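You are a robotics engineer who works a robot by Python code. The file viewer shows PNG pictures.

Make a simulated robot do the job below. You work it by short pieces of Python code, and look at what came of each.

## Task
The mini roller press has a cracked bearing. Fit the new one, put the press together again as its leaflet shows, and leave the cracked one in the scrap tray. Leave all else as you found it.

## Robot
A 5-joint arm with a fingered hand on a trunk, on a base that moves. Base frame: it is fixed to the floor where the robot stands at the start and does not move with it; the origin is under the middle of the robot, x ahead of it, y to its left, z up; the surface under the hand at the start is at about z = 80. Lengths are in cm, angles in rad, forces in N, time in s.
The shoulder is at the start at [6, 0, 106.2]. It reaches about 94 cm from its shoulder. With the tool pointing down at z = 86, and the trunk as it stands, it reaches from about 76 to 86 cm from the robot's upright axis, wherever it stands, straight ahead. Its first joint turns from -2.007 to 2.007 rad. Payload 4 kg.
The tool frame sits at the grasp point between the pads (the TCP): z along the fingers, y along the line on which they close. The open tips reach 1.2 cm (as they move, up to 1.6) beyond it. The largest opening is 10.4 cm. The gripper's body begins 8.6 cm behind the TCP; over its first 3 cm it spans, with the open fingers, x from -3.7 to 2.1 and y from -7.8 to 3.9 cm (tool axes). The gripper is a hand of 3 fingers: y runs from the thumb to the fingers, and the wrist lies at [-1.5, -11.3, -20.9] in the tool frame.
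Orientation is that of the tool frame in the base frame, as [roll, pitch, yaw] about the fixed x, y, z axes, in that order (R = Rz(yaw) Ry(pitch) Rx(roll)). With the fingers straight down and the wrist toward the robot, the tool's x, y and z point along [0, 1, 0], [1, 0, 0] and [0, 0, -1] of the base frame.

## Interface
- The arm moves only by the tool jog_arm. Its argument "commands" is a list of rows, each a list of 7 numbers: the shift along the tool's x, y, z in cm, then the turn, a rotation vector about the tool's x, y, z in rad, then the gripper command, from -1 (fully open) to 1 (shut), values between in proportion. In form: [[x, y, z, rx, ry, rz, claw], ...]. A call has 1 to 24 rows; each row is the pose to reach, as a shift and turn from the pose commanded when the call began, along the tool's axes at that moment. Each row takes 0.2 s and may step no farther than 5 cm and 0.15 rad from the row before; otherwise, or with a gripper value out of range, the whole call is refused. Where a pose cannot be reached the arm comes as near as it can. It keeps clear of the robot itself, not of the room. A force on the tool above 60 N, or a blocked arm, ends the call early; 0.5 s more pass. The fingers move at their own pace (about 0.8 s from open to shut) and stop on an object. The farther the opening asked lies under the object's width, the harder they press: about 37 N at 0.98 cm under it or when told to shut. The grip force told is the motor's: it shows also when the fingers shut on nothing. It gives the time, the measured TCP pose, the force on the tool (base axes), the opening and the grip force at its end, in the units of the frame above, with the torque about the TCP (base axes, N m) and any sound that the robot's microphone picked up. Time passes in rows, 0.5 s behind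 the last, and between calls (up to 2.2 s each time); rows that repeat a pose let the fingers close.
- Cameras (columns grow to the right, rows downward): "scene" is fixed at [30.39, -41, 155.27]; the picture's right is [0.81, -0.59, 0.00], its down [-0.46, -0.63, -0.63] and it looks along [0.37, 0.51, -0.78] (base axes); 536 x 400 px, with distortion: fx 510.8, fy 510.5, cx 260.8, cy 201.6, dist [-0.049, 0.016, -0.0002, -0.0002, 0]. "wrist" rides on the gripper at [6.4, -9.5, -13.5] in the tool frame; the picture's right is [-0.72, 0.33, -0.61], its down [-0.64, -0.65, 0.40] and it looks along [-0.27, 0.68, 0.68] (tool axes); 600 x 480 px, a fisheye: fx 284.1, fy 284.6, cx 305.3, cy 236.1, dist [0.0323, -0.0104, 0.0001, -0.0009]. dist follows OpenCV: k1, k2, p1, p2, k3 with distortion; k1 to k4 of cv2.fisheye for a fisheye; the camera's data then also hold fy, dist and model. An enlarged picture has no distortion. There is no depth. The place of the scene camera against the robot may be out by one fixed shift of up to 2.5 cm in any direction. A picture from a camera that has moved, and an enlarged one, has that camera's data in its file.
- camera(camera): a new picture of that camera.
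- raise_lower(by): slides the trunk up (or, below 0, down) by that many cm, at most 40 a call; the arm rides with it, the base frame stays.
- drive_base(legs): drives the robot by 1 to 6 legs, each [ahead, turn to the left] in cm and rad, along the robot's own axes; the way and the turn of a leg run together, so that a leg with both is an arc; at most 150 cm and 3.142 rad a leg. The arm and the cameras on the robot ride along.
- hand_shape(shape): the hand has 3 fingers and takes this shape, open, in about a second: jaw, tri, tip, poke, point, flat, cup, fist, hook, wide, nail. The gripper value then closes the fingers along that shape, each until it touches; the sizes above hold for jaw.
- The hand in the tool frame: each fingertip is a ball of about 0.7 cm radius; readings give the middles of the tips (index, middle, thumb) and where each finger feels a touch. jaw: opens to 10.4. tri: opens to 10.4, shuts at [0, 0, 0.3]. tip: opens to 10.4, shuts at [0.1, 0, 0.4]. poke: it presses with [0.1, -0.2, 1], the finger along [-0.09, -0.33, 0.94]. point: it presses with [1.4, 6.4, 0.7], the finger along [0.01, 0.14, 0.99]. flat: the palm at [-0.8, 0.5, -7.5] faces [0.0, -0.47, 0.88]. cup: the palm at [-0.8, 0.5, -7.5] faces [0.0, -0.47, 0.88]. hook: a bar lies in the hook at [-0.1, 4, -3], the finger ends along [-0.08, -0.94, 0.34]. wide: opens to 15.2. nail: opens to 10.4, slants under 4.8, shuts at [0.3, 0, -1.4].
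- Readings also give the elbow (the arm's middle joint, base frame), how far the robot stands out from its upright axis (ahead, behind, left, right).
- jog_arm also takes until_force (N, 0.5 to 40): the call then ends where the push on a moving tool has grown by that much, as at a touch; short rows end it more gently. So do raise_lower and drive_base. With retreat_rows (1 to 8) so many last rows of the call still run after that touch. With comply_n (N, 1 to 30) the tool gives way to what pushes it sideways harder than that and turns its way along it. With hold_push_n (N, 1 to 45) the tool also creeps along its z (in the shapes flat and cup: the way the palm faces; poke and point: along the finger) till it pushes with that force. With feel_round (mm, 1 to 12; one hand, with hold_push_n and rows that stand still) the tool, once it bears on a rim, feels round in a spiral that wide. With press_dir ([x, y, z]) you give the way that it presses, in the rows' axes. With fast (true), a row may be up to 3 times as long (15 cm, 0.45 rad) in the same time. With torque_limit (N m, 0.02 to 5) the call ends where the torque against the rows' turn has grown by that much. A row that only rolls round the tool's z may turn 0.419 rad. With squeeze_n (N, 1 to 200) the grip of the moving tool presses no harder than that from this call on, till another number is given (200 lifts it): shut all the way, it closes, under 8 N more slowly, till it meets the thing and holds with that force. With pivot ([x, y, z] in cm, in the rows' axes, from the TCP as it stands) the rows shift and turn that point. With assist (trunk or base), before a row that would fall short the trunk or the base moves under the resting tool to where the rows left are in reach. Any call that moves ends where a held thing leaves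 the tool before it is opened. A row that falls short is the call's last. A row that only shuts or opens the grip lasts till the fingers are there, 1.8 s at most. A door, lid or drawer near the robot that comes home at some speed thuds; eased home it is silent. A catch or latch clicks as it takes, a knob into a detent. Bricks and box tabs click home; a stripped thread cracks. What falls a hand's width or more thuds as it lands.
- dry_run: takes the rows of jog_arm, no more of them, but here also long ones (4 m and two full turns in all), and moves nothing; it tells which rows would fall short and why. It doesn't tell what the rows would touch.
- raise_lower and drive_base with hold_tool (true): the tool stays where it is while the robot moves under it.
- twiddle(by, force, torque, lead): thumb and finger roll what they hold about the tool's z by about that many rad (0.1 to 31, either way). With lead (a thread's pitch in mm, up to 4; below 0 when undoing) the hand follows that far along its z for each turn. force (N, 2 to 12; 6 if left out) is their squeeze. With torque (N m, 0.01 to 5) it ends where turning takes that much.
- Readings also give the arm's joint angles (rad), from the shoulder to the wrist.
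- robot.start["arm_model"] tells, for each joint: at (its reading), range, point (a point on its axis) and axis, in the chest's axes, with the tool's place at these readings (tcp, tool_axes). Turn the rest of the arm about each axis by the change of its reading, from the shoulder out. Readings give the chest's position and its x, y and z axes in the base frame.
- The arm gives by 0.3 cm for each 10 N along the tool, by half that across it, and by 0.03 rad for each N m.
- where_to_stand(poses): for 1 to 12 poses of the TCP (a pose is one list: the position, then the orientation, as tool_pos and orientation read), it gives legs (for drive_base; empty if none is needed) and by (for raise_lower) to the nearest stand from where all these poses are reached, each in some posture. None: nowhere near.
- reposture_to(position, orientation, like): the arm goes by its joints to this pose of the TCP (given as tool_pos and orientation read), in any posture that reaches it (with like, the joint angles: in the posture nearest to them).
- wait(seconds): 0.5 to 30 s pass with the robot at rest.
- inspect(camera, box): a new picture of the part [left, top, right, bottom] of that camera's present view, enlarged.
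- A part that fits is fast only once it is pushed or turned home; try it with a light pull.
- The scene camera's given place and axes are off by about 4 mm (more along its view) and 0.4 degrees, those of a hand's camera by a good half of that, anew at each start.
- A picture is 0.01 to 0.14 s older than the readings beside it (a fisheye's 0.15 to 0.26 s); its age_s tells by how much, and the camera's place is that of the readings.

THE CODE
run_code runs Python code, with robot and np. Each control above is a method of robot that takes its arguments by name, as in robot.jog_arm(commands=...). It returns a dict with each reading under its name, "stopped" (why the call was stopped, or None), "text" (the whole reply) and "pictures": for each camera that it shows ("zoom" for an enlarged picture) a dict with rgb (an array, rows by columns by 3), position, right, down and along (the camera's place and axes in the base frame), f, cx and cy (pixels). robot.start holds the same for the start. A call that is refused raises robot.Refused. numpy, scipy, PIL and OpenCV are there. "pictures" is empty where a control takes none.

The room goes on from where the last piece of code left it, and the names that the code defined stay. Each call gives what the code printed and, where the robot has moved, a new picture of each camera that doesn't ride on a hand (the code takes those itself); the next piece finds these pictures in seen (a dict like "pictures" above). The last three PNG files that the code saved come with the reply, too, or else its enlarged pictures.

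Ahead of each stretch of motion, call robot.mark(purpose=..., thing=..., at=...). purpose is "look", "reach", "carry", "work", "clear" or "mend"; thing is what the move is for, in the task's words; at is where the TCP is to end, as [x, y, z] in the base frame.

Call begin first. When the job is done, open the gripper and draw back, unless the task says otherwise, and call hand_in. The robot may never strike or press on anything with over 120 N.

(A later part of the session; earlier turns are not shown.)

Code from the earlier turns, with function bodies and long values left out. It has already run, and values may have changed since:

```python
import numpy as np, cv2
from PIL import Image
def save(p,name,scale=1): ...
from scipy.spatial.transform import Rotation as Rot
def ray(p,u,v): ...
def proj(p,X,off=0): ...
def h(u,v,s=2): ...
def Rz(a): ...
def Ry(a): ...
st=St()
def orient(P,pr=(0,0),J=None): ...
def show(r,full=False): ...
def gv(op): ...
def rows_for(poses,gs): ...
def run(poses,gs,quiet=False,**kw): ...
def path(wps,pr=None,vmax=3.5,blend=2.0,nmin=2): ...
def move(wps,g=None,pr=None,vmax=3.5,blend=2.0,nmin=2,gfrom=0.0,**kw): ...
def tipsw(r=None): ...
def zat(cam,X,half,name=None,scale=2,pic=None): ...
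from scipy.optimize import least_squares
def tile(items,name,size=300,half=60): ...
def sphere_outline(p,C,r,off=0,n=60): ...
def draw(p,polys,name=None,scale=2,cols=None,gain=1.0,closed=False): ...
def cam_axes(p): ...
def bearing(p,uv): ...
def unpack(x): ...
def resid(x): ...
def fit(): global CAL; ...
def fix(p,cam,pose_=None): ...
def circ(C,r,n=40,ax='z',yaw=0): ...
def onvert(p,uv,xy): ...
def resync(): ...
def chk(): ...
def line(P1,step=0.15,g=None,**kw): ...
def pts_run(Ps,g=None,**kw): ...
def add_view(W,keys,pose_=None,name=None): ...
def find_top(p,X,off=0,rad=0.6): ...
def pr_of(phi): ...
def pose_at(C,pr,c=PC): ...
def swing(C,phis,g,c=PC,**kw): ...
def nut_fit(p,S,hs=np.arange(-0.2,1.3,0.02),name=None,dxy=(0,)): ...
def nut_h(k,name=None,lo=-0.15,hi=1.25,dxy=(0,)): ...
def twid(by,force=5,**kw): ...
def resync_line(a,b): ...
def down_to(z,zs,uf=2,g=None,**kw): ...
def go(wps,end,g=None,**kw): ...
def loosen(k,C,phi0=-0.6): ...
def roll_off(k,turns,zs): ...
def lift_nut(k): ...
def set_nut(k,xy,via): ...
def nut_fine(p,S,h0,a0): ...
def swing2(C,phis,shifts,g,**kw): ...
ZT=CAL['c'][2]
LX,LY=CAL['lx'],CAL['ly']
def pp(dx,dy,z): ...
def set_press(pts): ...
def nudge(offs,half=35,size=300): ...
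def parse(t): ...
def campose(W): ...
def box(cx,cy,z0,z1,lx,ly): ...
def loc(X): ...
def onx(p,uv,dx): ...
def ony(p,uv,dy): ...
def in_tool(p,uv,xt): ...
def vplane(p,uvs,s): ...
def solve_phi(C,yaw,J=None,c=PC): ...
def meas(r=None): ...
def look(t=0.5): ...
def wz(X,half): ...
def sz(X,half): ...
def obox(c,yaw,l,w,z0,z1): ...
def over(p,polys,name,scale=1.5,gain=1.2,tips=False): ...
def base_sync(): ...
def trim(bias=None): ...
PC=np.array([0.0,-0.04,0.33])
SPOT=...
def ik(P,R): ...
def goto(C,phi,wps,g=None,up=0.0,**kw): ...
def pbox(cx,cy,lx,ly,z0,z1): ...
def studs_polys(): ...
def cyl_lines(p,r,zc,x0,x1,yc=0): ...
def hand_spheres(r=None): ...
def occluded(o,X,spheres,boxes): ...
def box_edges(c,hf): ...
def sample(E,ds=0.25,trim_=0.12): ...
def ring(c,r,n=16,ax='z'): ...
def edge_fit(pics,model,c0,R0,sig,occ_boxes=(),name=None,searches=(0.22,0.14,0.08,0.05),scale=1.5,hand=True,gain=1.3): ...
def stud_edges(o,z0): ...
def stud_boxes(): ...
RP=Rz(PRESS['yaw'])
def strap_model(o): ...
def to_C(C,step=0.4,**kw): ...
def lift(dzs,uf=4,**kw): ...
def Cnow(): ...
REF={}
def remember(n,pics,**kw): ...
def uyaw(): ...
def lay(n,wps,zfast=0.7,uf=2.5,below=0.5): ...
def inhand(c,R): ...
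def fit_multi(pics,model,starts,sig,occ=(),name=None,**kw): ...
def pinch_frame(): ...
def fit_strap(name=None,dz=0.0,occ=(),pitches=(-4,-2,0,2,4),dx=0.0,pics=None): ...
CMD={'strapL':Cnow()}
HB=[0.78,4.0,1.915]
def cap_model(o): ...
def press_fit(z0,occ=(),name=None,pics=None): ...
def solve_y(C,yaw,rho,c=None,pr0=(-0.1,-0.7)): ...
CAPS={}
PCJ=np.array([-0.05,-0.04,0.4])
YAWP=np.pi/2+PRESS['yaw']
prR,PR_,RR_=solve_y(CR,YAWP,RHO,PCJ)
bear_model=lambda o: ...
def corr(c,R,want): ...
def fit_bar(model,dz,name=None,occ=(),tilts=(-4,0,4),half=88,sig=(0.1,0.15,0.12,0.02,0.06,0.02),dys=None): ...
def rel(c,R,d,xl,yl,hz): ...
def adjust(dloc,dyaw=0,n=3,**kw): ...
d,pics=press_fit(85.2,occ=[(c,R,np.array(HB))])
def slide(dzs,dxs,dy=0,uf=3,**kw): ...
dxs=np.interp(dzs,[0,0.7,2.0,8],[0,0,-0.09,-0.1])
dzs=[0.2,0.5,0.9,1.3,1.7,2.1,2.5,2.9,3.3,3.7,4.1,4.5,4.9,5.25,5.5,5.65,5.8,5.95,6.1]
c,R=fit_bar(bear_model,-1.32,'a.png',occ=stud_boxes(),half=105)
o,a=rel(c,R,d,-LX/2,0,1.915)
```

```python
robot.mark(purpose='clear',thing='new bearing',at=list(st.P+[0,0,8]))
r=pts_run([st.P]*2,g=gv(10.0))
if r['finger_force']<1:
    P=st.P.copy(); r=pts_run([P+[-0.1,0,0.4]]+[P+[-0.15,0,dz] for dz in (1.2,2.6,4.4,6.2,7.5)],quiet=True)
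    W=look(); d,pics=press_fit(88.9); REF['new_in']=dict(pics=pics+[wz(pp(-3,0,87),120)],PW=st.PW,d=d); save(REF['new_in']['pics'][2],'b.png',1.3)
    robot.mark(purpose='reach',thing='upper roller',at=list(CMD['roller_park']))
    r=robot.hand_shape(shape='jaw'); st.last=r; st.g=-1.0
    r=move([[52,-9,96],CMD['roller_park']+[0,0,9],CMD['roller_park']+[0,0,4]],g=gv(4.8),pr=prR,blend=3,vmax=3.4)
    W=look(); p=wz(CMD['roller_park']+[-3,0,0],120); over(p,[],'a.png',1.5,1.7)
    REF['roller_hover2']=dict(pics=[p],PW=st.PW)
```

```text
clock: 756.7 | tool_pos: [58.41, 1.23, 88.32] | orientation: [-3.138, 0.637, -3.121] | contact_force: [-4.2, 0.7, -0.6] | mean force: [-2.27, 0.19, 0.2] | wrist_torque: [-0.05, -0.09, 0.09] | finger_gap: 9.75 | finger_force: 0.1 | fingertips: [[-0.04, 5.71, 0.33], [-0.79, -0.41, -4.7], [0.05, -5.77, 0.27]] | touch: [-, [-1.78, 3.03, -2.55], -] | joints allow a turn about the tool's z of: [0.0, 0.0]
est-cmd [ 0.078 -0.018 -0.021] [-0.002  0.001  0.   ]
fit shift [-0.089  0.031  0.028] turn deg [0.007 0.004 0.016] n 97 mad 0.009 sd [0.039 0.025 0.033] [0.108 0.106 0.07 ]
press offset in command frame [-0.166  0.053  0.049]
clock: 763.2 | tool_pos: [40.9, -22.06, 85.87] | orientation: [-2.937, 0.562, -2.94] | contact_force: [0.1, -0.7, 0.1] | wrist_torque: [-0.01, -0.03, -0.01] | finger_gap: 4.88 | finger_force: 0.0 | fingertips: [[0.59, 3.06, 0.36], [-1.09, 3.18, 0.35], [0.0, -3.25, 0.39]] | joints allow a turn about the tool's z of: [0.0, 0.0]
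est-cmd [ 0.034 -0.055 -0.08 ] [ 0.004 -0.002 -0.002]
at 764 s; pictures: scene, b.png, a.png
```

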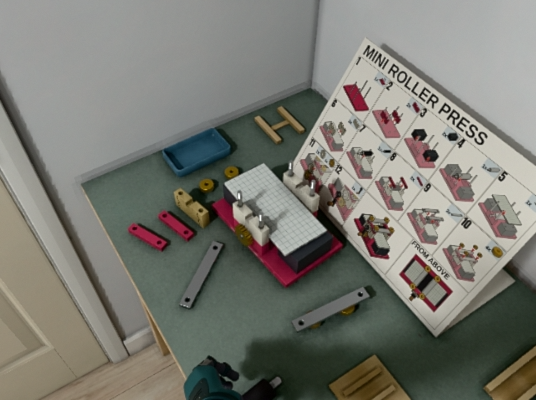

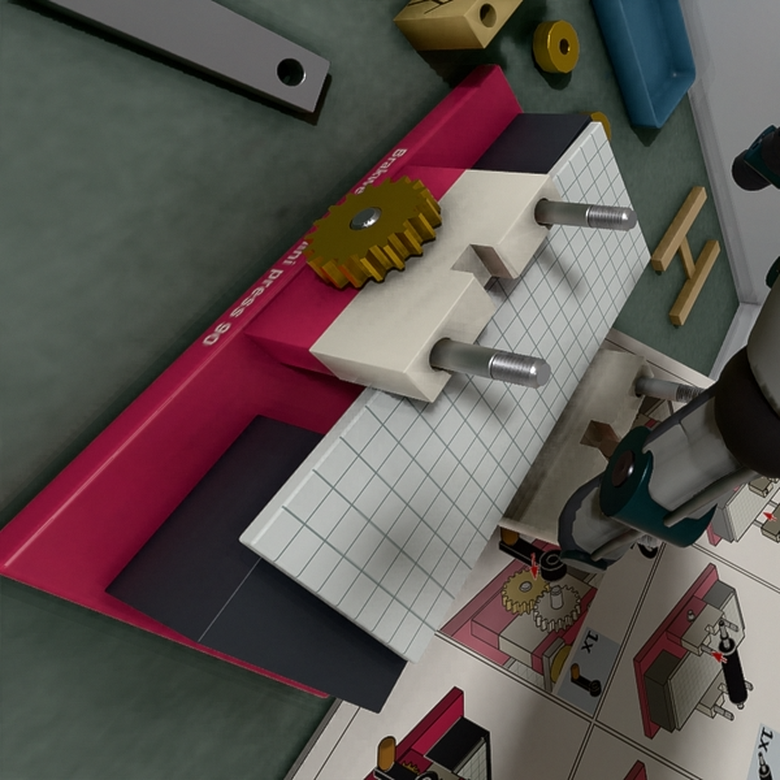

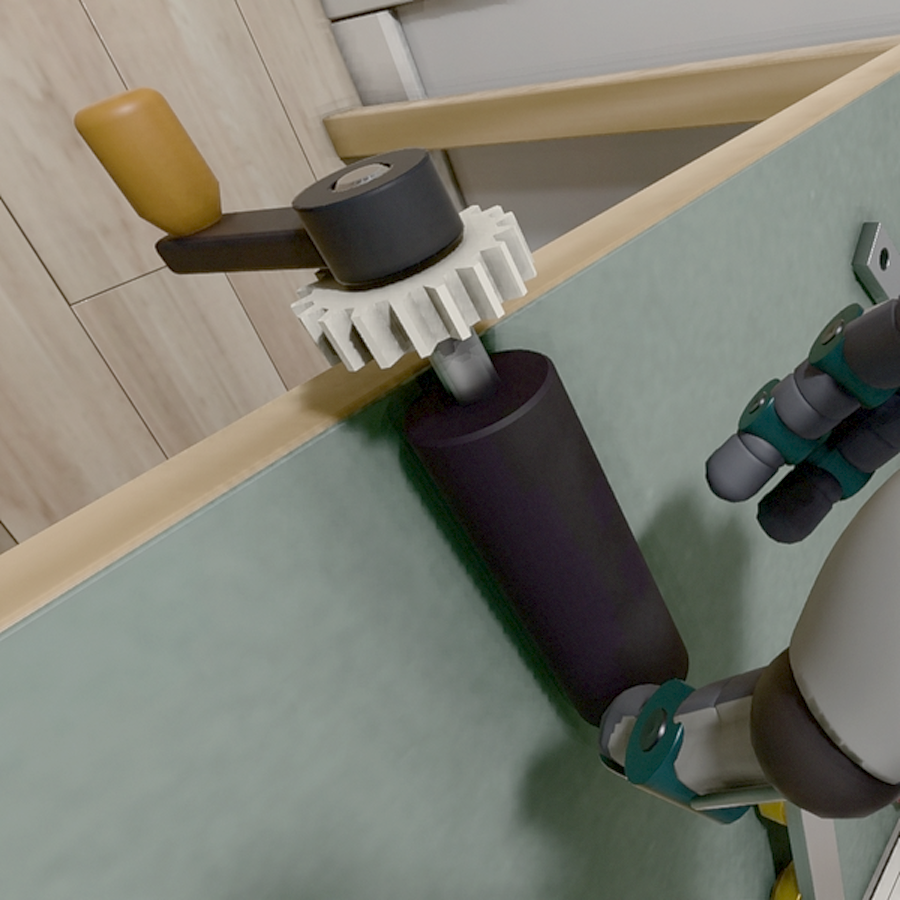

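```python
RM=dict(r=1.6,x0=-4.6,x1=4.6,hr=1.12,h0=-9.25,h1=-7.8,kr=0.85,k0=-11.5,k1=-9.2,kd=4.4,gr=2.15,g0=-7.7,g1=-6.8)
def sil(o,a,b,r):
    a=np.array(a,float);b=np.array(b,float); ax=(b-a)/np.linalg.norm(b-a); v=o-a; v=v-ax*np.dot(v,ax); L=np.linalg.norm(v); v/=L; n=np.cross(ax,v); c=r/L
    return [(a+r*(c*v+s*np.sqrt(1-c*c)*n),b+r*(c*v+s*np.sqrt(1-c*c)*n)) for s in (-1,1)]
def arc(o,x,r,half,yc=0,zc=0,n=10):
    a0=np.arctan2(o[2]-zc,o[1]-yc); an=a0+np.linspace(-half,half,n+1)
    P=np.stack([0*an+x,yc+r*np.cos(an),zc+r*np.sin(an)],1); return list(zip(P[:-1],P[1:]))
def roller_model(o):
    m=RM
    E=sil(o,[m['x0']+0.3,0,0],[m['x1']-0.2,0,0],m['r'])+arc(o,m['x0']+0.08,m['r'],1.2)
    E+=sil(o,[m['h0']+0.1,0,0],[m['h1']-0.1,0,0],m['hr'])+arc(o,m['h0'],m['hr']-0.03,np.pi,n=16)+arc(o,m['h1'],m['hr'],1.3)
    E+=sil(o,[m['k0']+0.3,0,-m['kd']],[m['k1']-0.1,0,-m['kd']],m['kr'])
    return E,[]
def show_model(p,model,c,R,scale=1.2,gain=1.7):
    E,_=model(R.T@(p['position']-c)); return draw(p,[proj(p,np.array(e)@R.T+c) for e in E],None,scale,None,gain)
def Rx(a): return Rot.from_rotvec([a,0,0]).as_matrix()
p0=REF['roller_hover']['pics'][2]; d0=REF['roller_hover']['d']; ps=REF['press_open']['pics'][0]
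ims=[show_model(p0,roller_model,pp(0,0,88.17)+d0,RP@Rx(np.radians(-10)),1.5),show_model(ps,roller_model,pp(0,0,88.17),RP@Rx(np.radians(-10)),1.8)]
Image.fromarray(ims[0]).save('a.png'); Image.fromarray(ims[1]).save('b.png')
```

```text
at 764 s; pictures: a.png, b.png
```

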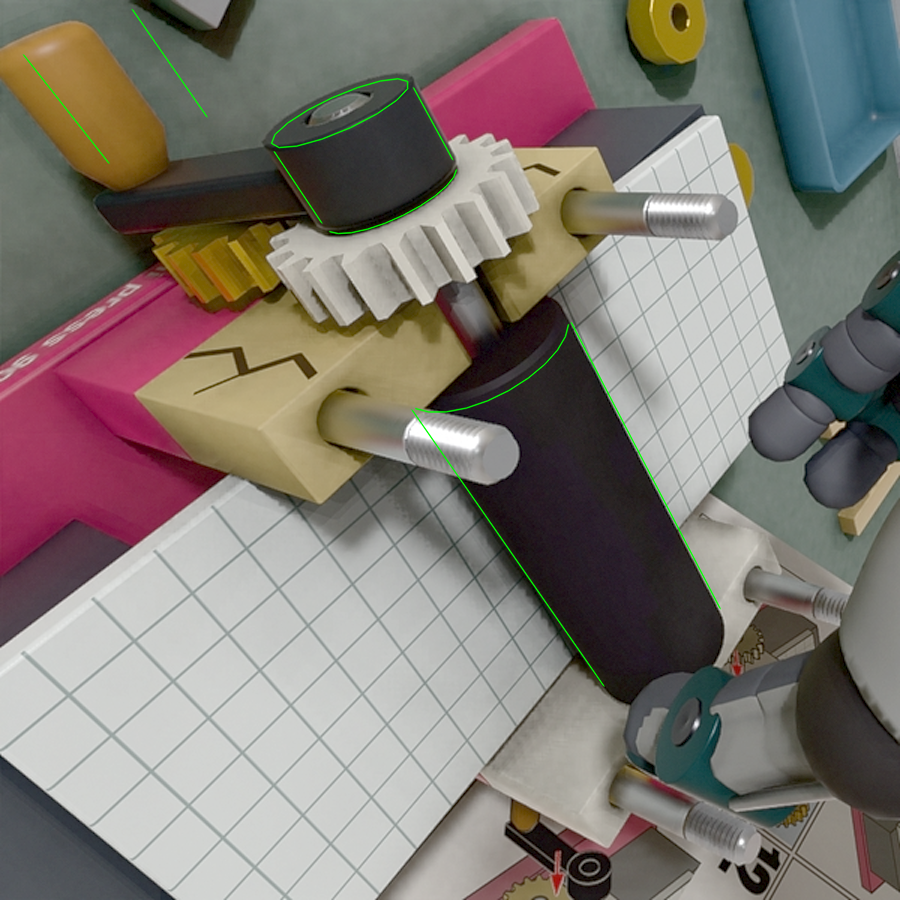

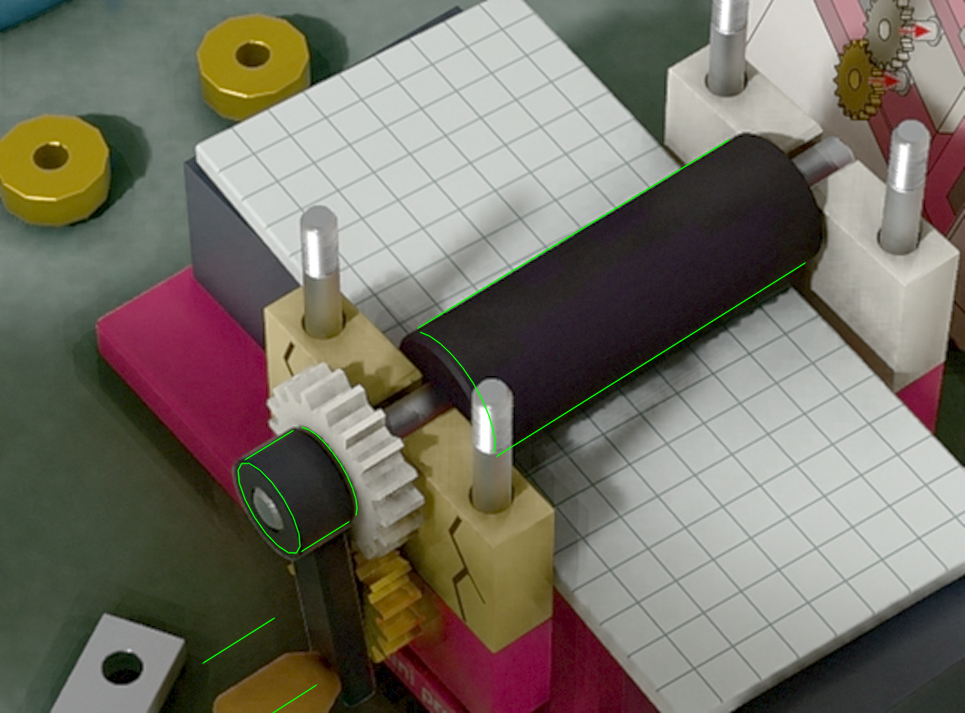

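```python
def raydist(p,uv,a,ax):
    o,dv=ray(p,*uv); n=np.cross(dv,ax); n/=np.linalg.norm(n); return abs(np.dot(a-o,n))
obs=[(p0,d0,h(8,90,1.5)),(p0,d0,h(65,158,1.5)),(p0,d0,h(102,42,1.5)),(p0,d0,h(158,120,1.5)),(ps,0,h(225,687,1.8)),(ps,0,h(280,656,1.8))]
s=least_squares(lambda x:[raydist(p,uv,pp(0,x[0],88.17+x[1])+dd,RP[:,0])-x[2] for p,dd,uv in obs],[-1,-5,0.85]); print(s.x,s.fun)
RM.update(kd=float(np.hypot(*s.x[:2])),kr=float(s.x[2]),hr=1.18,h0=-9.25,k0=-11.5,k1=-9.4); TH0=np.arctan2(s.x[0],-s.x[1]); print(np.degrees(TH0))
def fit_roller(pics,c0,R0,name=None,occ=(),ths=(0,),sig=(0.15,0.15,0.15,0.1,0.03,0.03),**kw):
    return fit_multi(pics,roller_model,[(c0,R0@Rx(np.radians(t))) for t in ths],sig,occ,name=name,scale=1.3,searches=(0.35,0.25,0.15,0.08,0.05),**kw)
def eul(R):
    """yaw, pitch (far end down +), spin in degrees"""
    return np.degrees(Rot.from_matrix(R).as_euler('ZYX'))
PWs=st.PW; st.PW=REF['roller_hover']['PW']
c_o,R_o=fit_roller([p0],pp(0,0,88.17)+d0,RP@Rx(TH0),'a.png',occ=[(b[0]+d0,b[1],b[2]) for b in stud_boxes()],hand=False)
print('seated',RP.T@(c_o-pp(0,0,0)-d0),eul(RP.T@R_o))
st.PW=PWs
p=REF['roller_hover2']['pics'][0]; R0=Rz(np.radians(5.3)); c0=np.r_[SPOT['roller'][:2],81.72]+R0@[-0.25,0,0]
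c,R=fit_roller([p],c0,R0@Rx(TH0),'b.png',ths=(-6,-3,0,3,6,9))
print('parked',c,eul(R))
```

```text
[-1.119 -5.038  0.776] [ 0.009 -0.009  0.006 -0.006  0.035 -0.035]
-12.52384705775439
fit shift [-0.122 -0.283  0.188] turn deg [ 0.931  0.073 -0.441] n 121 mad 0.012 sd [0.025 0.051 0.053] [0.425 0.387 0.361]
seated [-0.122 -0.236 88.415] [ -0.447  -0.02  -11.593]
fit shift [-0.02  -0.046 -0.008] turn deg [-0.286  0.338 -2.122] n 136 mad 0.005 sd [0.023 0.037 0.046] [0.359 0.399 0.331]
parked [ 40.835 -22.072  81.717] [ 3.153  0.089 -6.811]
at 764 s; pictures: a.png, b.png
```

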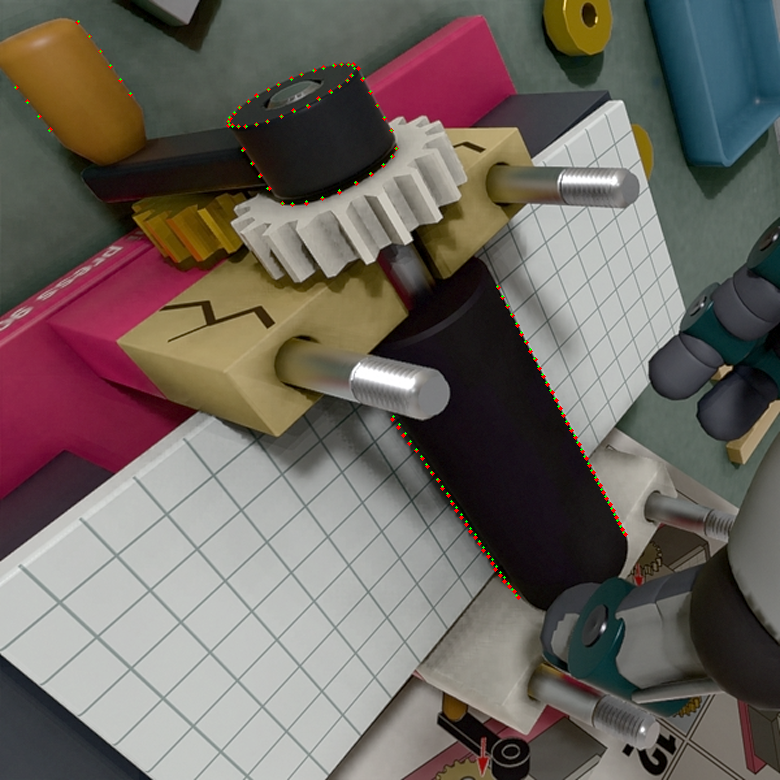

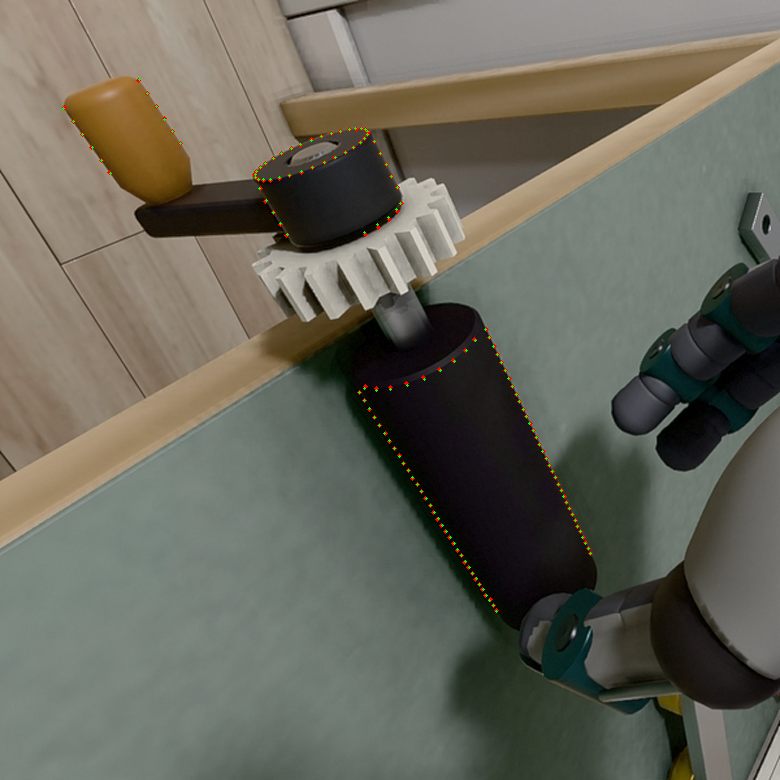

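```python
print([ (j.get('range')) for j in robot.start['arm_model']['joints']] if isinstance(robot.start['arm_model'],dict) and 'joints' in robot.start['arm_model'] else robot.start['arm_model'])
e=st.PW[0]-st.P
Rr=Rz(np.radians(3.15)); Cg=c+Rr@[0.36,0,-0.12]-np.array([0.05,0.0,0.0])
prG,Pg,Rg=solve_y(Cg,np.radians(93.15),np.radians(3),PCJ)
print(Pg,prG,ik(Pg,Rg),ik(Pg+[0,0,8],Rg)[:2])
```

```text
{'at': [-0.00122, 0.43267, 0.0, 1.60361, 0.0, 0.45955, 0.00105], 'range': [[-1.95477, 1.95477], [-0.31416, 2.70526], [0.0, 0.0], [0.03491, 2.56563], [0.0, 0.0], [-2.00713, 2.00713], [-3.00197, 3.00197]], 'point': [[6.0, -0.01, -9.99], [6.0, -0.01, 0.01], [10.26, 0.0, 9.25], [23.62, 0.01, 29.25], [35.43, 0.03, 27.5], [56.98, 0.06, 16.67], [61.2, 0.06, 11.08]], 'axis': [[0.0, 0.0001, -1.0], [-0.0013, 1.0, 0.0001], [0.0, 0.0, 0.0], [-0.0013, 1.0, 0.0001], [0.0, 0.0, 0.0], [-0.0013, 1.0, 0.0001], [0.6019, 0.0008, -0.7986]], 'slides': [False, False, False, False, False, False, False], 'tcp': [68.33, 1.59, -4.25], 'tool_axes': [[-0.0005, 1.0, 0.0007], [1.0, 0.0005, 0.0001], [0.0001, 0.0007, -1.0]]}
[ 40.862 -22.012  81.884] (-0.19213145000754783, -0.9395423814862361) (array([-0.587,  0.525,  2.38 , -0.601, -0.939]), np.float64(0.0003308204628179671), array([ 22.877, -42.556, 133.677])) (array([-0.587,  0.27 ,  2.397, -0.362, -0.939]), np.float64(0.0007591265699875133))
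at 764 s; pictures: none, as the robot has not moved
```

```python
r=move([Pg+[0,0,1.8]],g=gv(4.3),pr=prG,vmax=0.8,nmin=3,quiet=True)
P0=st.P.copy()
r=pts_run([Pg+[0,0,dz] for dz in (1.3,0.8,0.45,0.2,0.05,0)],until_force=3)
if r['stopped']: resync_line(P0,Pg); print('stopped at',st.P-Pg)
r=pts_run([st.P]*3,g=1.0,squeeze_n=24)
robot.mark(purpose='carry',thing='upper roller with gear and crank',at=list(CMD['roller']))
P=st.P.copy(); r=pts_run([P+[0,0,dz] for dz in (0.3,1.0,2.2)],quiet=True)
if not r['stopped']:
    r=move([P+[0,0,10],[50,-13,97.5],[62,-0.5,98],CMD['roller']+[0,0,7.5],CMD['roller']+[0,0,2.6]],pr=prR,blend=2.5,vmax=2.8)
    W=look()
    Cc=st.PW[0]+st.PW[1]@PCJ
    p=wz(Cc+[-4.5,0,-1],125)
    d,pics=press_fit(88.9,occ=[(Cc,RP,np.array([5,1.7,1.7])),(Cc+RP@[-8.2,0,0],RP,np.array([1.4,2.2,2.2]))],name='b.png')
    c,R=fit_roller([p],Cc+RP@[-0.36,0,-0.05],RP@Rx(TH0),'a.png',occ=[(b[0]+d,b[1],b[2]) for b in stud_boxes()],ths=(-3,0,3))
    print('roller',RP.T@(c-pp(0,0,88.17)-d),eul(RP.T@R))
```

```text
clock: 766.4 | tool_pos: [41.04, -22.04, 81.86] | orientation: [-3.074, 0.64, -3.048] | contact_force: [0.5, 0.1, 0.6] | wrist_torque: [0.0, -0.02, 0.0] | finger_gap: 4.3 | finger_force: 0.1 | fingertips: [[0.6, 2.79, 0.44], [-1.0, 2.77, 0.45], [-0.07, -2.95, 0.32]] | joints allow a turn about the tool's z of: [0.0, 0.0]
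clock: 768.1 | tool_pos: [41.03, -22.03, 81.83] | orientation: [-3.074, 0.64, -3.048] | contact_force: [-0.3, -0.3, -0.7] | mean force: [-0.05, -0.06, 0.08] | wrist_torque: [-0.02, 0.01, 0.02] | finger_gap: 2.48 | finger_force: 22.5 | fingertips: [[0.51, 1.8, 0.42], [-1.02, 1.75, 0.28], [0.03, -2.2, 0.28]] | touch: [[0.43, 1.4, 0.37], [-0.99, 1.44, 0.51], [-0.03, -1.68, 0.27]] | joints allow a turn about the tool's z of: [0.0, 0.0]
clock: 774.6 | tool_pos: [64.56, 1.75, 90.87] | orientation: [-2.935, 0.561, -2.992] | contact_force: [0.2, -0.1, -3.6] | wrist_torque: [0.0, -0.05, 0.0] | finger_gap: 2.3 | finger_force: 23.5 | fingertips: [[0.56, 1.85, 0.4], [-1.18, 1.88, 0.29], [-0.03, -2.21, 0.24]] | touch: [[0.43, 1.44, 0.28], [-0.95, 1.42, 0.4], [-0.06, -1.64, 0.25]] | joints allow a turn about the tool's z of: [0.0, 0.0]
est-cmd [ 0.151  0.038 -0.012] [-0.    -0.002  0.001]
fit shift [-0.044  0.037  0.086] turn deg [ 0.002  0.005 -0.029] n 69 mad 0.010 sd [0.04  0.021 0.036] [0.109 0.107 0.086]
press offset in command frame [-0.195  0.005  0.097]
fit shift [ 0.052 -0.005  0.255] turn deg [-1.128  2.222  0.038] n 91 mad 0.008 sd [0.028 0.051 0.039] [0.512 0.367 0.464]
roller [0.038 0.106 2.553] [ -0.467   2.173 -13.66 ]
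at 775 s; pictures: scene, b.png, a.png
```

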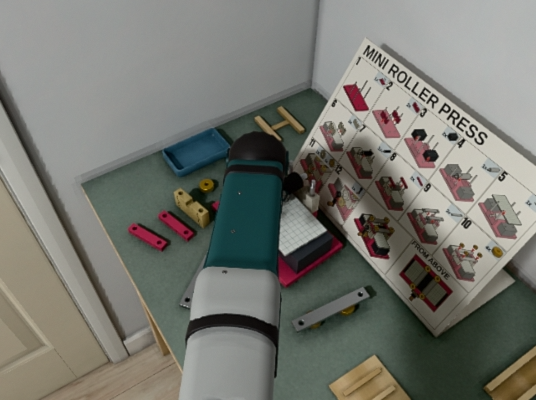

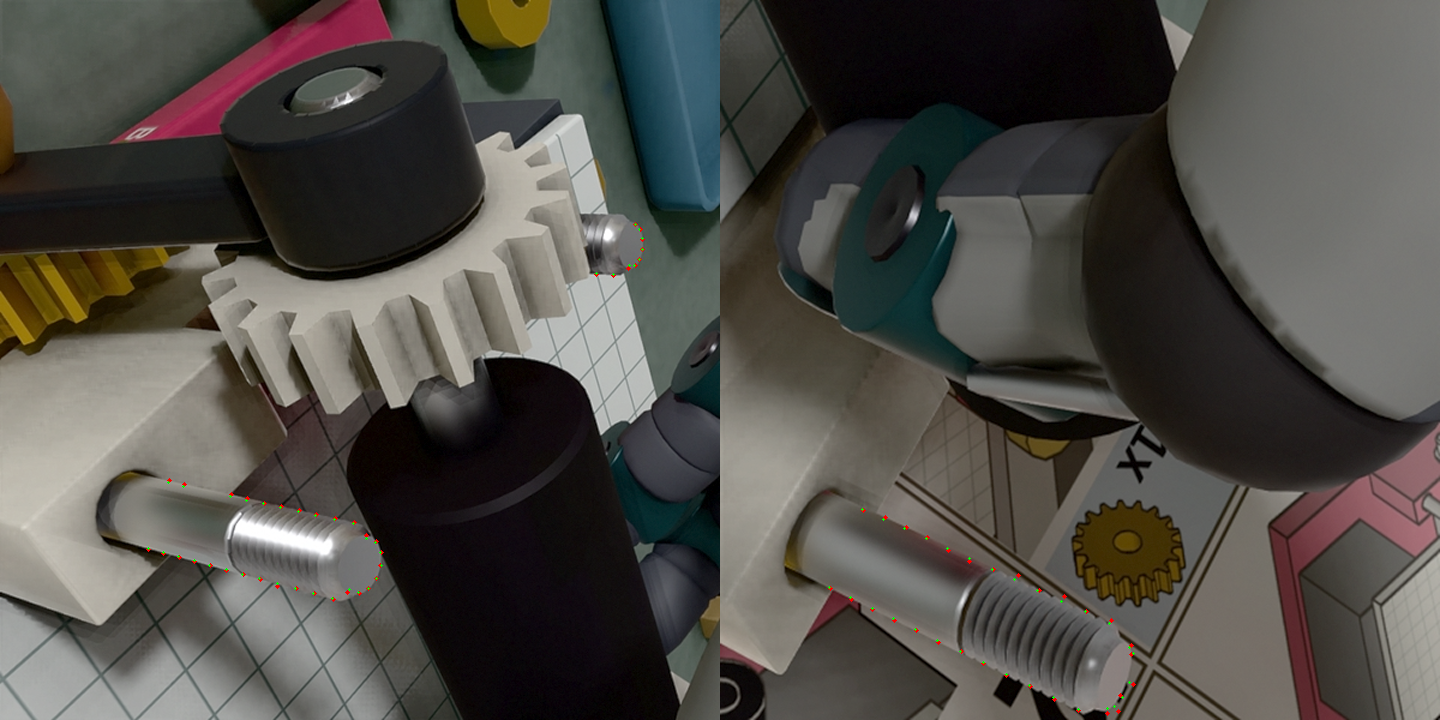

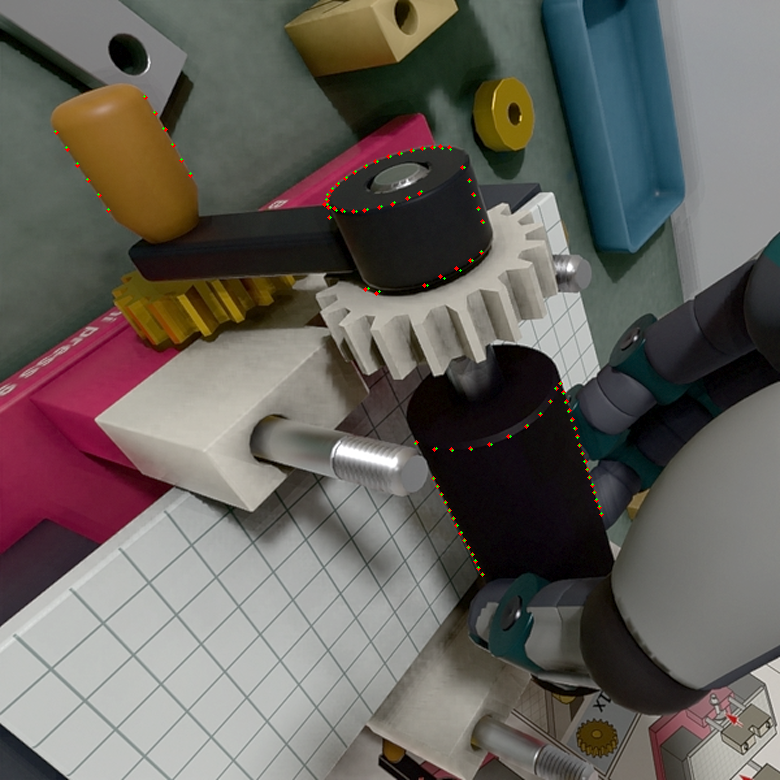

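```python
PWs=st.PW; lasts=st.last; st.PW=REF['roller_seat']['PW']; st.last=REF['roller_seat']['last']
c_o,R_o=fit_roller(REF['roller_seat']['pics'],pp(0,0,88.17)+d0,RP@Rx(TH0),None,occ=[(b[0]+d0,b[1],b[2]) for b in stud_boxes()])
d_o,_=press_fit(88.9,occ=[(pp(0,0,88.2),RP,np.array([5,1.7,1.7])),(pp(-8.2,0,88.2),RP,np.array([1.4,2.2,2.2]))],pics=REF['roller_seat']['pics'])
print('seated before',RP.T@(c_o-pp(0,0,88.17)-d_o),eul(RP.T@R_o))
st.PW=PWs; st.last=lasts
def roller_look(name='a.png'):
    W=look(); Cc=st.PW[0]+st.PW[1]@PCJ
    p=wz(Cc+[-4.5,0,-1],125)
    d,pics=press_fit(88.9,occ=[(Cc,RP,np.array([5,1.7,1.7])),(Cc+RP@[-8.2,0,0],RP,np.array([1.4,2.2,2.2]))])
    c,R=fit_roller([p],Cc+RP@[-0.33,0,0.05],RP@Ry(0.02)@Rx(TH0),name,occ=[(b[0]+d,b[1],b[2]) for b in stud_boxes()],ths=(-3,0,3))
    o=RP.T@(c-pp(0,0,88.17)-d); a=eul(RP.T@R); print('roller',o,a); return o,a
C1=st.P+st.R@PCJ+RP@[-0.08,-0.07,-1.25]
pr1,P1,R1=solve_y(C1,YAWP+np.radians(0.3),np.radians(9),PCJ); P0=st.P.copy()
r=move([P1],pr=pr1,vmax=0.3,nmin=5,until_force=4)
o,a=roller_look()
```

```text
fit shift [-0.119 -0.259  0.056] turn deg [ 1.883  0.539 -0.41 ] n 95 mad 0.012 sd [0.027 0.067 0.051] [0.456 0.362 0.419]
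fit shift [-0.097  0.08   0.123] turn deg [ 0.003  0.005 -0.01 ] n 62 mad 0.008 sd [0.034 0.039 0.034] [0.11  0.113 0.111]
press offset in command frame [-0.141  0.015  2.606]
seated before [-0.085 -0.174  0.034] [ -0.51    0.445 -10.643]
clock: 776.6 | tool_pos: [64.21, 1.66, 89.64] | orientation: [-2.955, 0.589, -2.997] | contact_force: [-0.2, 0.5, -3.3] | wrist_torque: [-0.01, -0.06, 0.03] | finger_gap: 2.32 | finger_force: 23.7 | fingertips: [[0.56, 1.85, 0.4], [-1.18, 1.88, 0.29], [-0.03, -2.21, 0.24]] | touch: [[0.49, 1.5, 0.28], [-0.99, 1.39, 0.42], [0.03, -1.72, 0.25]] | joints allow a turn about the tool's z of: [0.0, 0.0]
est-cmd [0.001 0.007 0.081] [ 0.002  0.    -0.001]
fit shift [-0.12   0.062  0.09 ] turn deg [-0.001  0.031 -0.008] n 80 mad 0.010 sd [0.028 0.019 0.024] [0.109 0.1   0.08 ]
press offset in command frame [-0.121  0.055  0.009]
fit shift [-0.013  0.031  0.129] turn deg [-0.791  1.123  0.761] n 94 mad 0.010 sd [0.029 0.056 0.039] [0.509 0.335 0.463]
roller [-0.15  -0.007  1.36 ] [  0.491   2.41  -13.299]
at 777 s; pictures: scene, a.png
```

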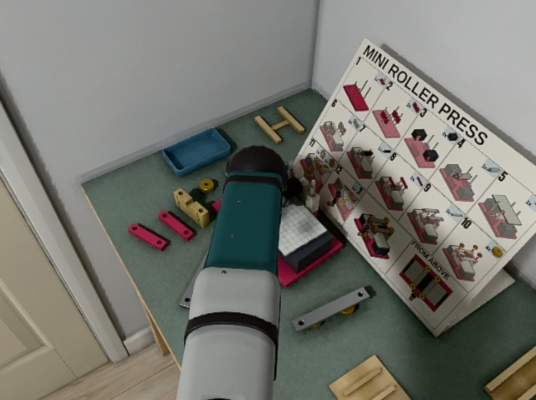

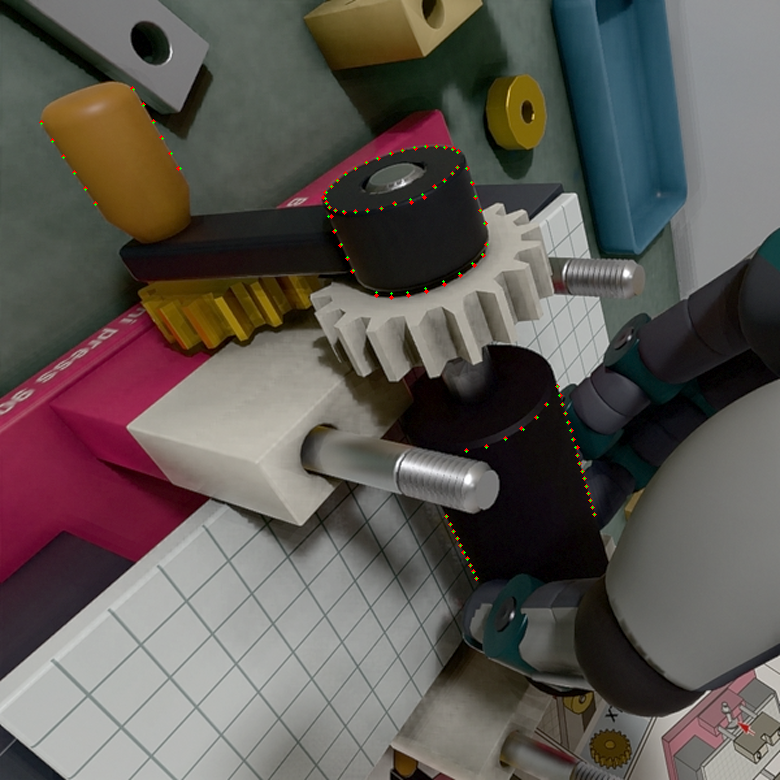

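```python
C1=st.P+st.R@PCJ+RP@[0.06,0.0,-0.2]
pr1,P1,R1=solve_y(C1,YAWP+np.radians(0.05),np.radians(8.5),PCJ)
r=move([P1],pr=pr1,vmax=0.3,nmin=2,quiet=True)
r=down_to(P1[2]-1.4,P1[2],uf=6); print(P1[2]-st.P[2])
o,a=roller_look(); show(st.last)
```

```text
clock: 780.6 | tool_pos: [64.31, 1.7, 88.15] | orientation: [-2.965, 0.598, -3.002] | contact_force: [0.4, 0.1, -1.6] | wrist_torque: [0.04, -0.06, 0.01] | finger_gap: 2.27 | finger_force: 23.7 | fingertips: [[0.56, 1.85, 0.4], [-1.07, 1.73, 0.29], [-0.03, -2.21, 0.24]] | touch: [[0.56, 1.46, 0.4], [-0.99, 1.4, 0.39], [0.01, -1.75, 0.2]] | joints allow a turn about the tool's z of: [0.0, 0.0]
1.4000000000000057
est-cmd [0.02  0.013 0.181] [ 0.001 -0.004  0.002]
fit shift [-0.135  0.091  0.066] turn deg [ 0.005  0.005 -0.012] n 92 mad 0.008 sd [0.023 0.018 0.02 ] [0.108 0.098 0.079]
press offset in command frame [-0.155  0.078 -0.115]
fit shift [-0.044 -0.233 -0.228] turn deg [ 2.699  1.757 -0.584] n 83 mad 0.015 sd [0.034 0.07  0.053] [0.528 0.362 0.473]
roller [-0.091 -0.374 -0.39 ] [ -0.997   2.706 -12.858]
clock: 781.2 | tool_pos: [64.3, 1.69, 88.15] | orientation: [-2.965, 0.598, -3.002] | contact_force: [0.9, 1.3, 0.4] | mean force: [0.53, 0.68, 0.08] | wrist_torque: [0.05, -0.06, 0.0] | finger_gap: 2.27 | finger_force: 23.7 | fingertips: [[0.56, 1.85, 0.4], [-1.07, 1.73, 0.29], [-0.03, -2.21, 0.24]] | touch: [[0.58, 1.49, 0.25], [-1.0, 1.44, 0.38], [0.0, -1.71, 0.15]]
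at 781 s; pictures: scene, a.png
```

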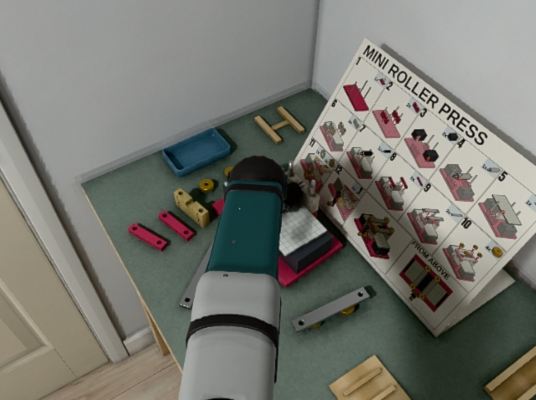

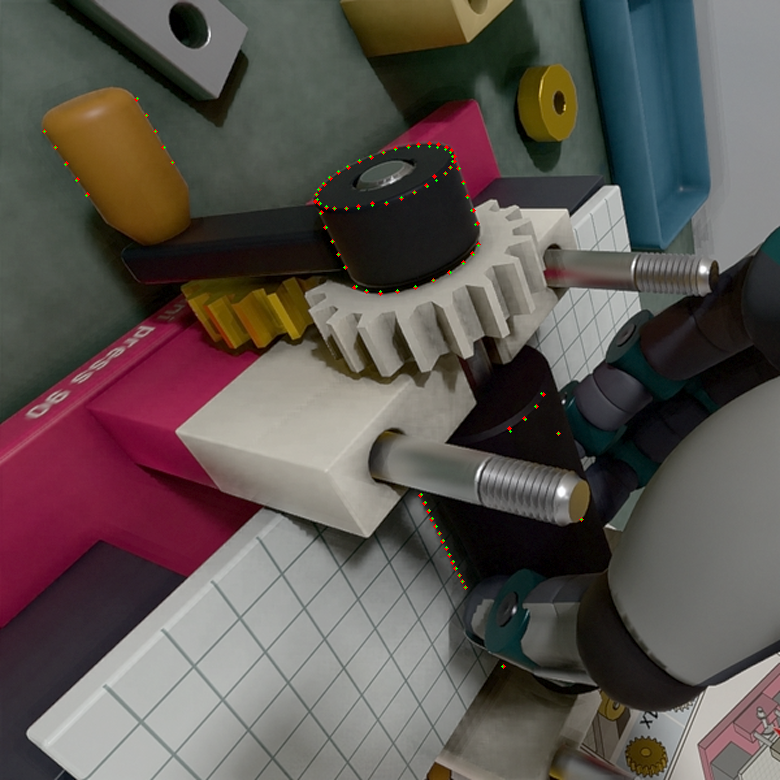

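```python
robot.mark(purpose='clear',thing='upper roller',at=list(st.P+[0,0,4.2]))
P=st.P.copy()
r=pts_run([P,P+[0,0,0.1],P+[0,0,0.2]],g=gv(4.3))
if r['finger_force']<1:
    r=move([P+[0,0,2.2],PR_+[0,0,4.0]],pr=prR,vmax=1.2,blend=1,quiet=True)
    W=look(); d,pics=press_fit(88.9)
    p=wz(pp(-2.5,0,88.2),110); REF['roller_back']=dict(pics=[p],PW=st.PW,d=d)
    c,R=fit_roller([p],pp(0,0,88.17)+d,RP@Rx(TH0),None,occ=[(b[0]+d,b[1],b[2]) for b in stud_boxes()],hand=False)
    print('seated',RP.T@(c-pp(0,0,0)-d),eul(RP.T@R))
    Image.fromarray(np.hstack([show_model(p0,roller_model,pp(0,0,88.17)+d0,RP@Rx(TH0),1.3),show_model(p,roller_model,pp(0,0,88.17)+d,RP@Rx(TH0),1.3)])).save('a.png')
```

```text
clock: 783.1 | tool_pos: [64.27, 1.74, 88.3] | orientation: [-2.965, 0.598, -3.003] | contact_force: [0.6, -0.2, 3.4] | wrist_torque: [0.1, 0.03, 0.04] | finger_gap: 4.52 | finger_force: 0.0 | fingertips: [[0.59, 3.11, 0.36], [-1.05, 2.87, 0.39], [-0.08, -3.03, 0.32]] | touch: [[0.89, 3.38, 1.13], -, -] | joints allow a turn about the tool's z of: [0.0, 0.0]
est-cmd [ 0.11  -0.155 -0.022] [ 0.    -0.005  0.002]
fit shift [-0.048 -0.017  0.058] turn deg [ 0.009  0.028 -0.014] n 97 mad 0.010 sd [0.021 0.017 0.03 ] [0.109 0.103 0.073]
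press offset in command frame [-0.152  0.143  0.08 ]
fit shift [-0.135 -0.381  0.138] turn deg [ 0.741  0.051 -0.313] n 122 mad 0.013 sd [0.025 0.051 0.053] [0.422 0.387 0.364]
seated [-0.135 -0.342 88.387] [ -0.317  -0.016 -11.783]
at 786 s; pictures: scene, a.png
```

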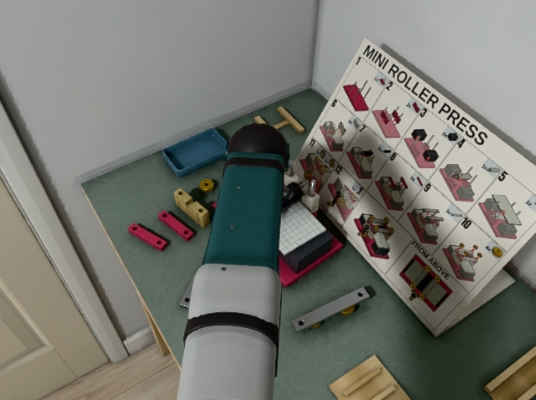

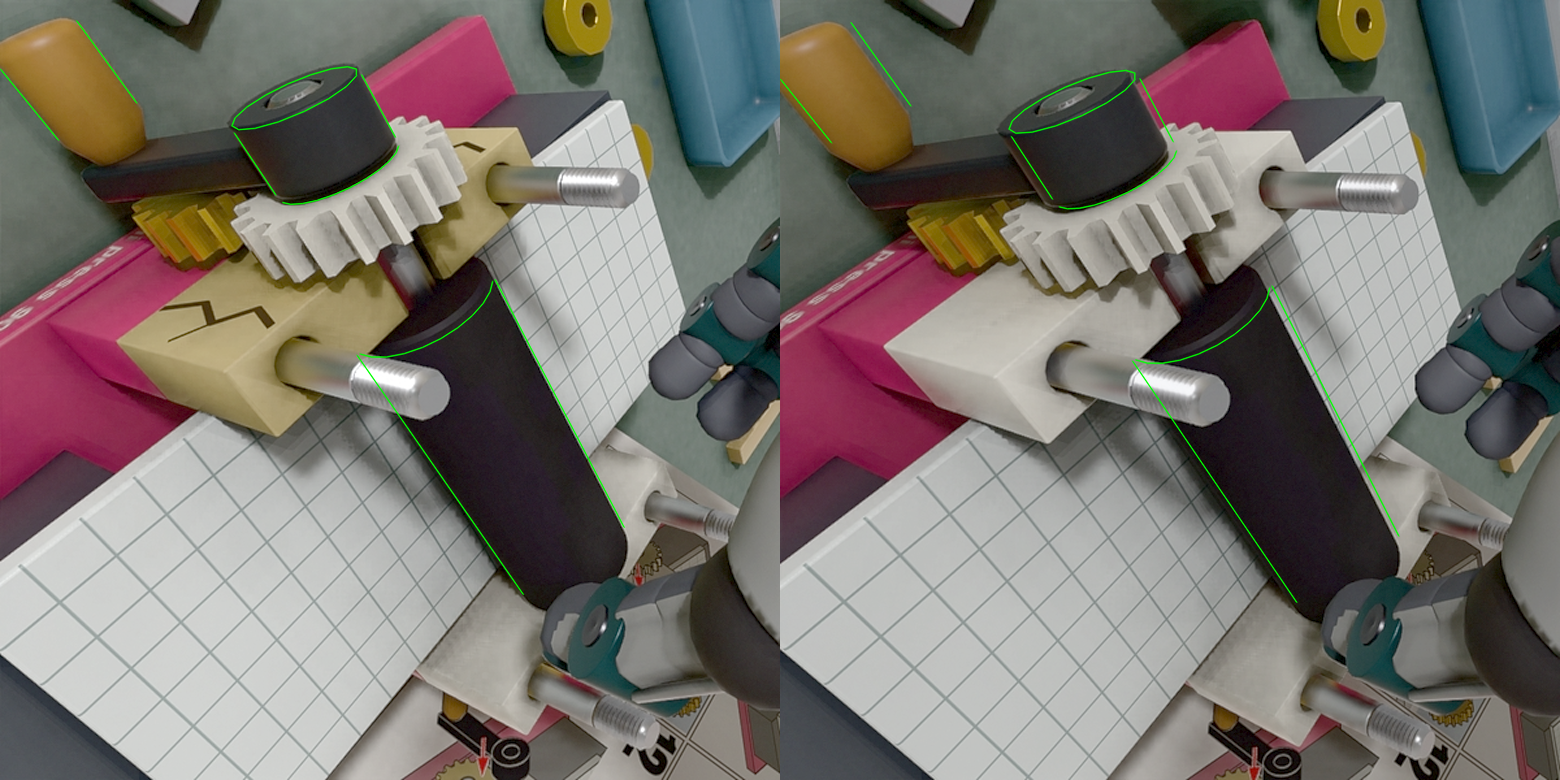

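```python
def hover_cap(n,wps,up=2.2):
    c0,R0=CAPS[n]; C=np.r_[c0[:2],80.93]; u=np.arctan2(R0[1,1],R0[0,1]); phi=solve_phi(C,u,c=PC)[0]
    robot.mark(purpose='reach',thing='red cap',at=list(C))
    r=goto(C,phi,wps,g=gv(9.4),up=up,blend=3,vmax=3.4)
    W=look()
    c,R=fit_multi([wz(c0,90)],cap_model,[(c0+R0@[dx,0,0],R0) for dx in (-0.15,0,0.15)],[0.15,0.15,0.08,0.003,0.003,0.02],name='a.png',searches=(0.3,0.2,0.12,0.07,0.05))
    print(c,np.degrees(phi),inhand(c,R)); return c,R
P=st.P.copy(); r=pts_run([P+[-0.3,0,1.2],P+[-1.2,0.3,3],P+[-2.5,0.8,4.2]],quiet=True)
r=robot.hand_shape(shape='tip'); st.last=r; st.g=-1.0
c,R=hover_cap('capF',[[54,6,96.5],[44,13.4,91]])
```

```text
clock: 790.6 | tool_pos: [43.86, 13.38, 83.19] | orientation: [3.139, 0.828, -2.773] | contact_force: [-0.4, 0.5, 0.1] | wrist_torque: [-0.02, 0.0, 0.04] | finger_gap: 9.45 | finger_force: 0.0 | fingertips: [[-0.03, 4.86, 0.56], [-0.84, -0.4, -4.71], [0.0, -5.57, 0.28]] | joints allow a turn about the tool's z of: [0.0, 0.0]
est-cmd [ 0.083  0.019 -0.083] [ 0.001 -0.    -0.001]
fit shift [-0.019  0.105  0.02 ] turn deg [0.087 0.014 0.272] n 129 mad 0.010 sd [0.061 0.033 0.028] [0.146 0.165 0.404]
[44.177 13.592 80.646] 44.336242692686554 (array([ 0.047,  0.117, -2.401]), array([ 0.108, -0.037,  0.356]))
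at 791 s; pictures: scene, a.png
```

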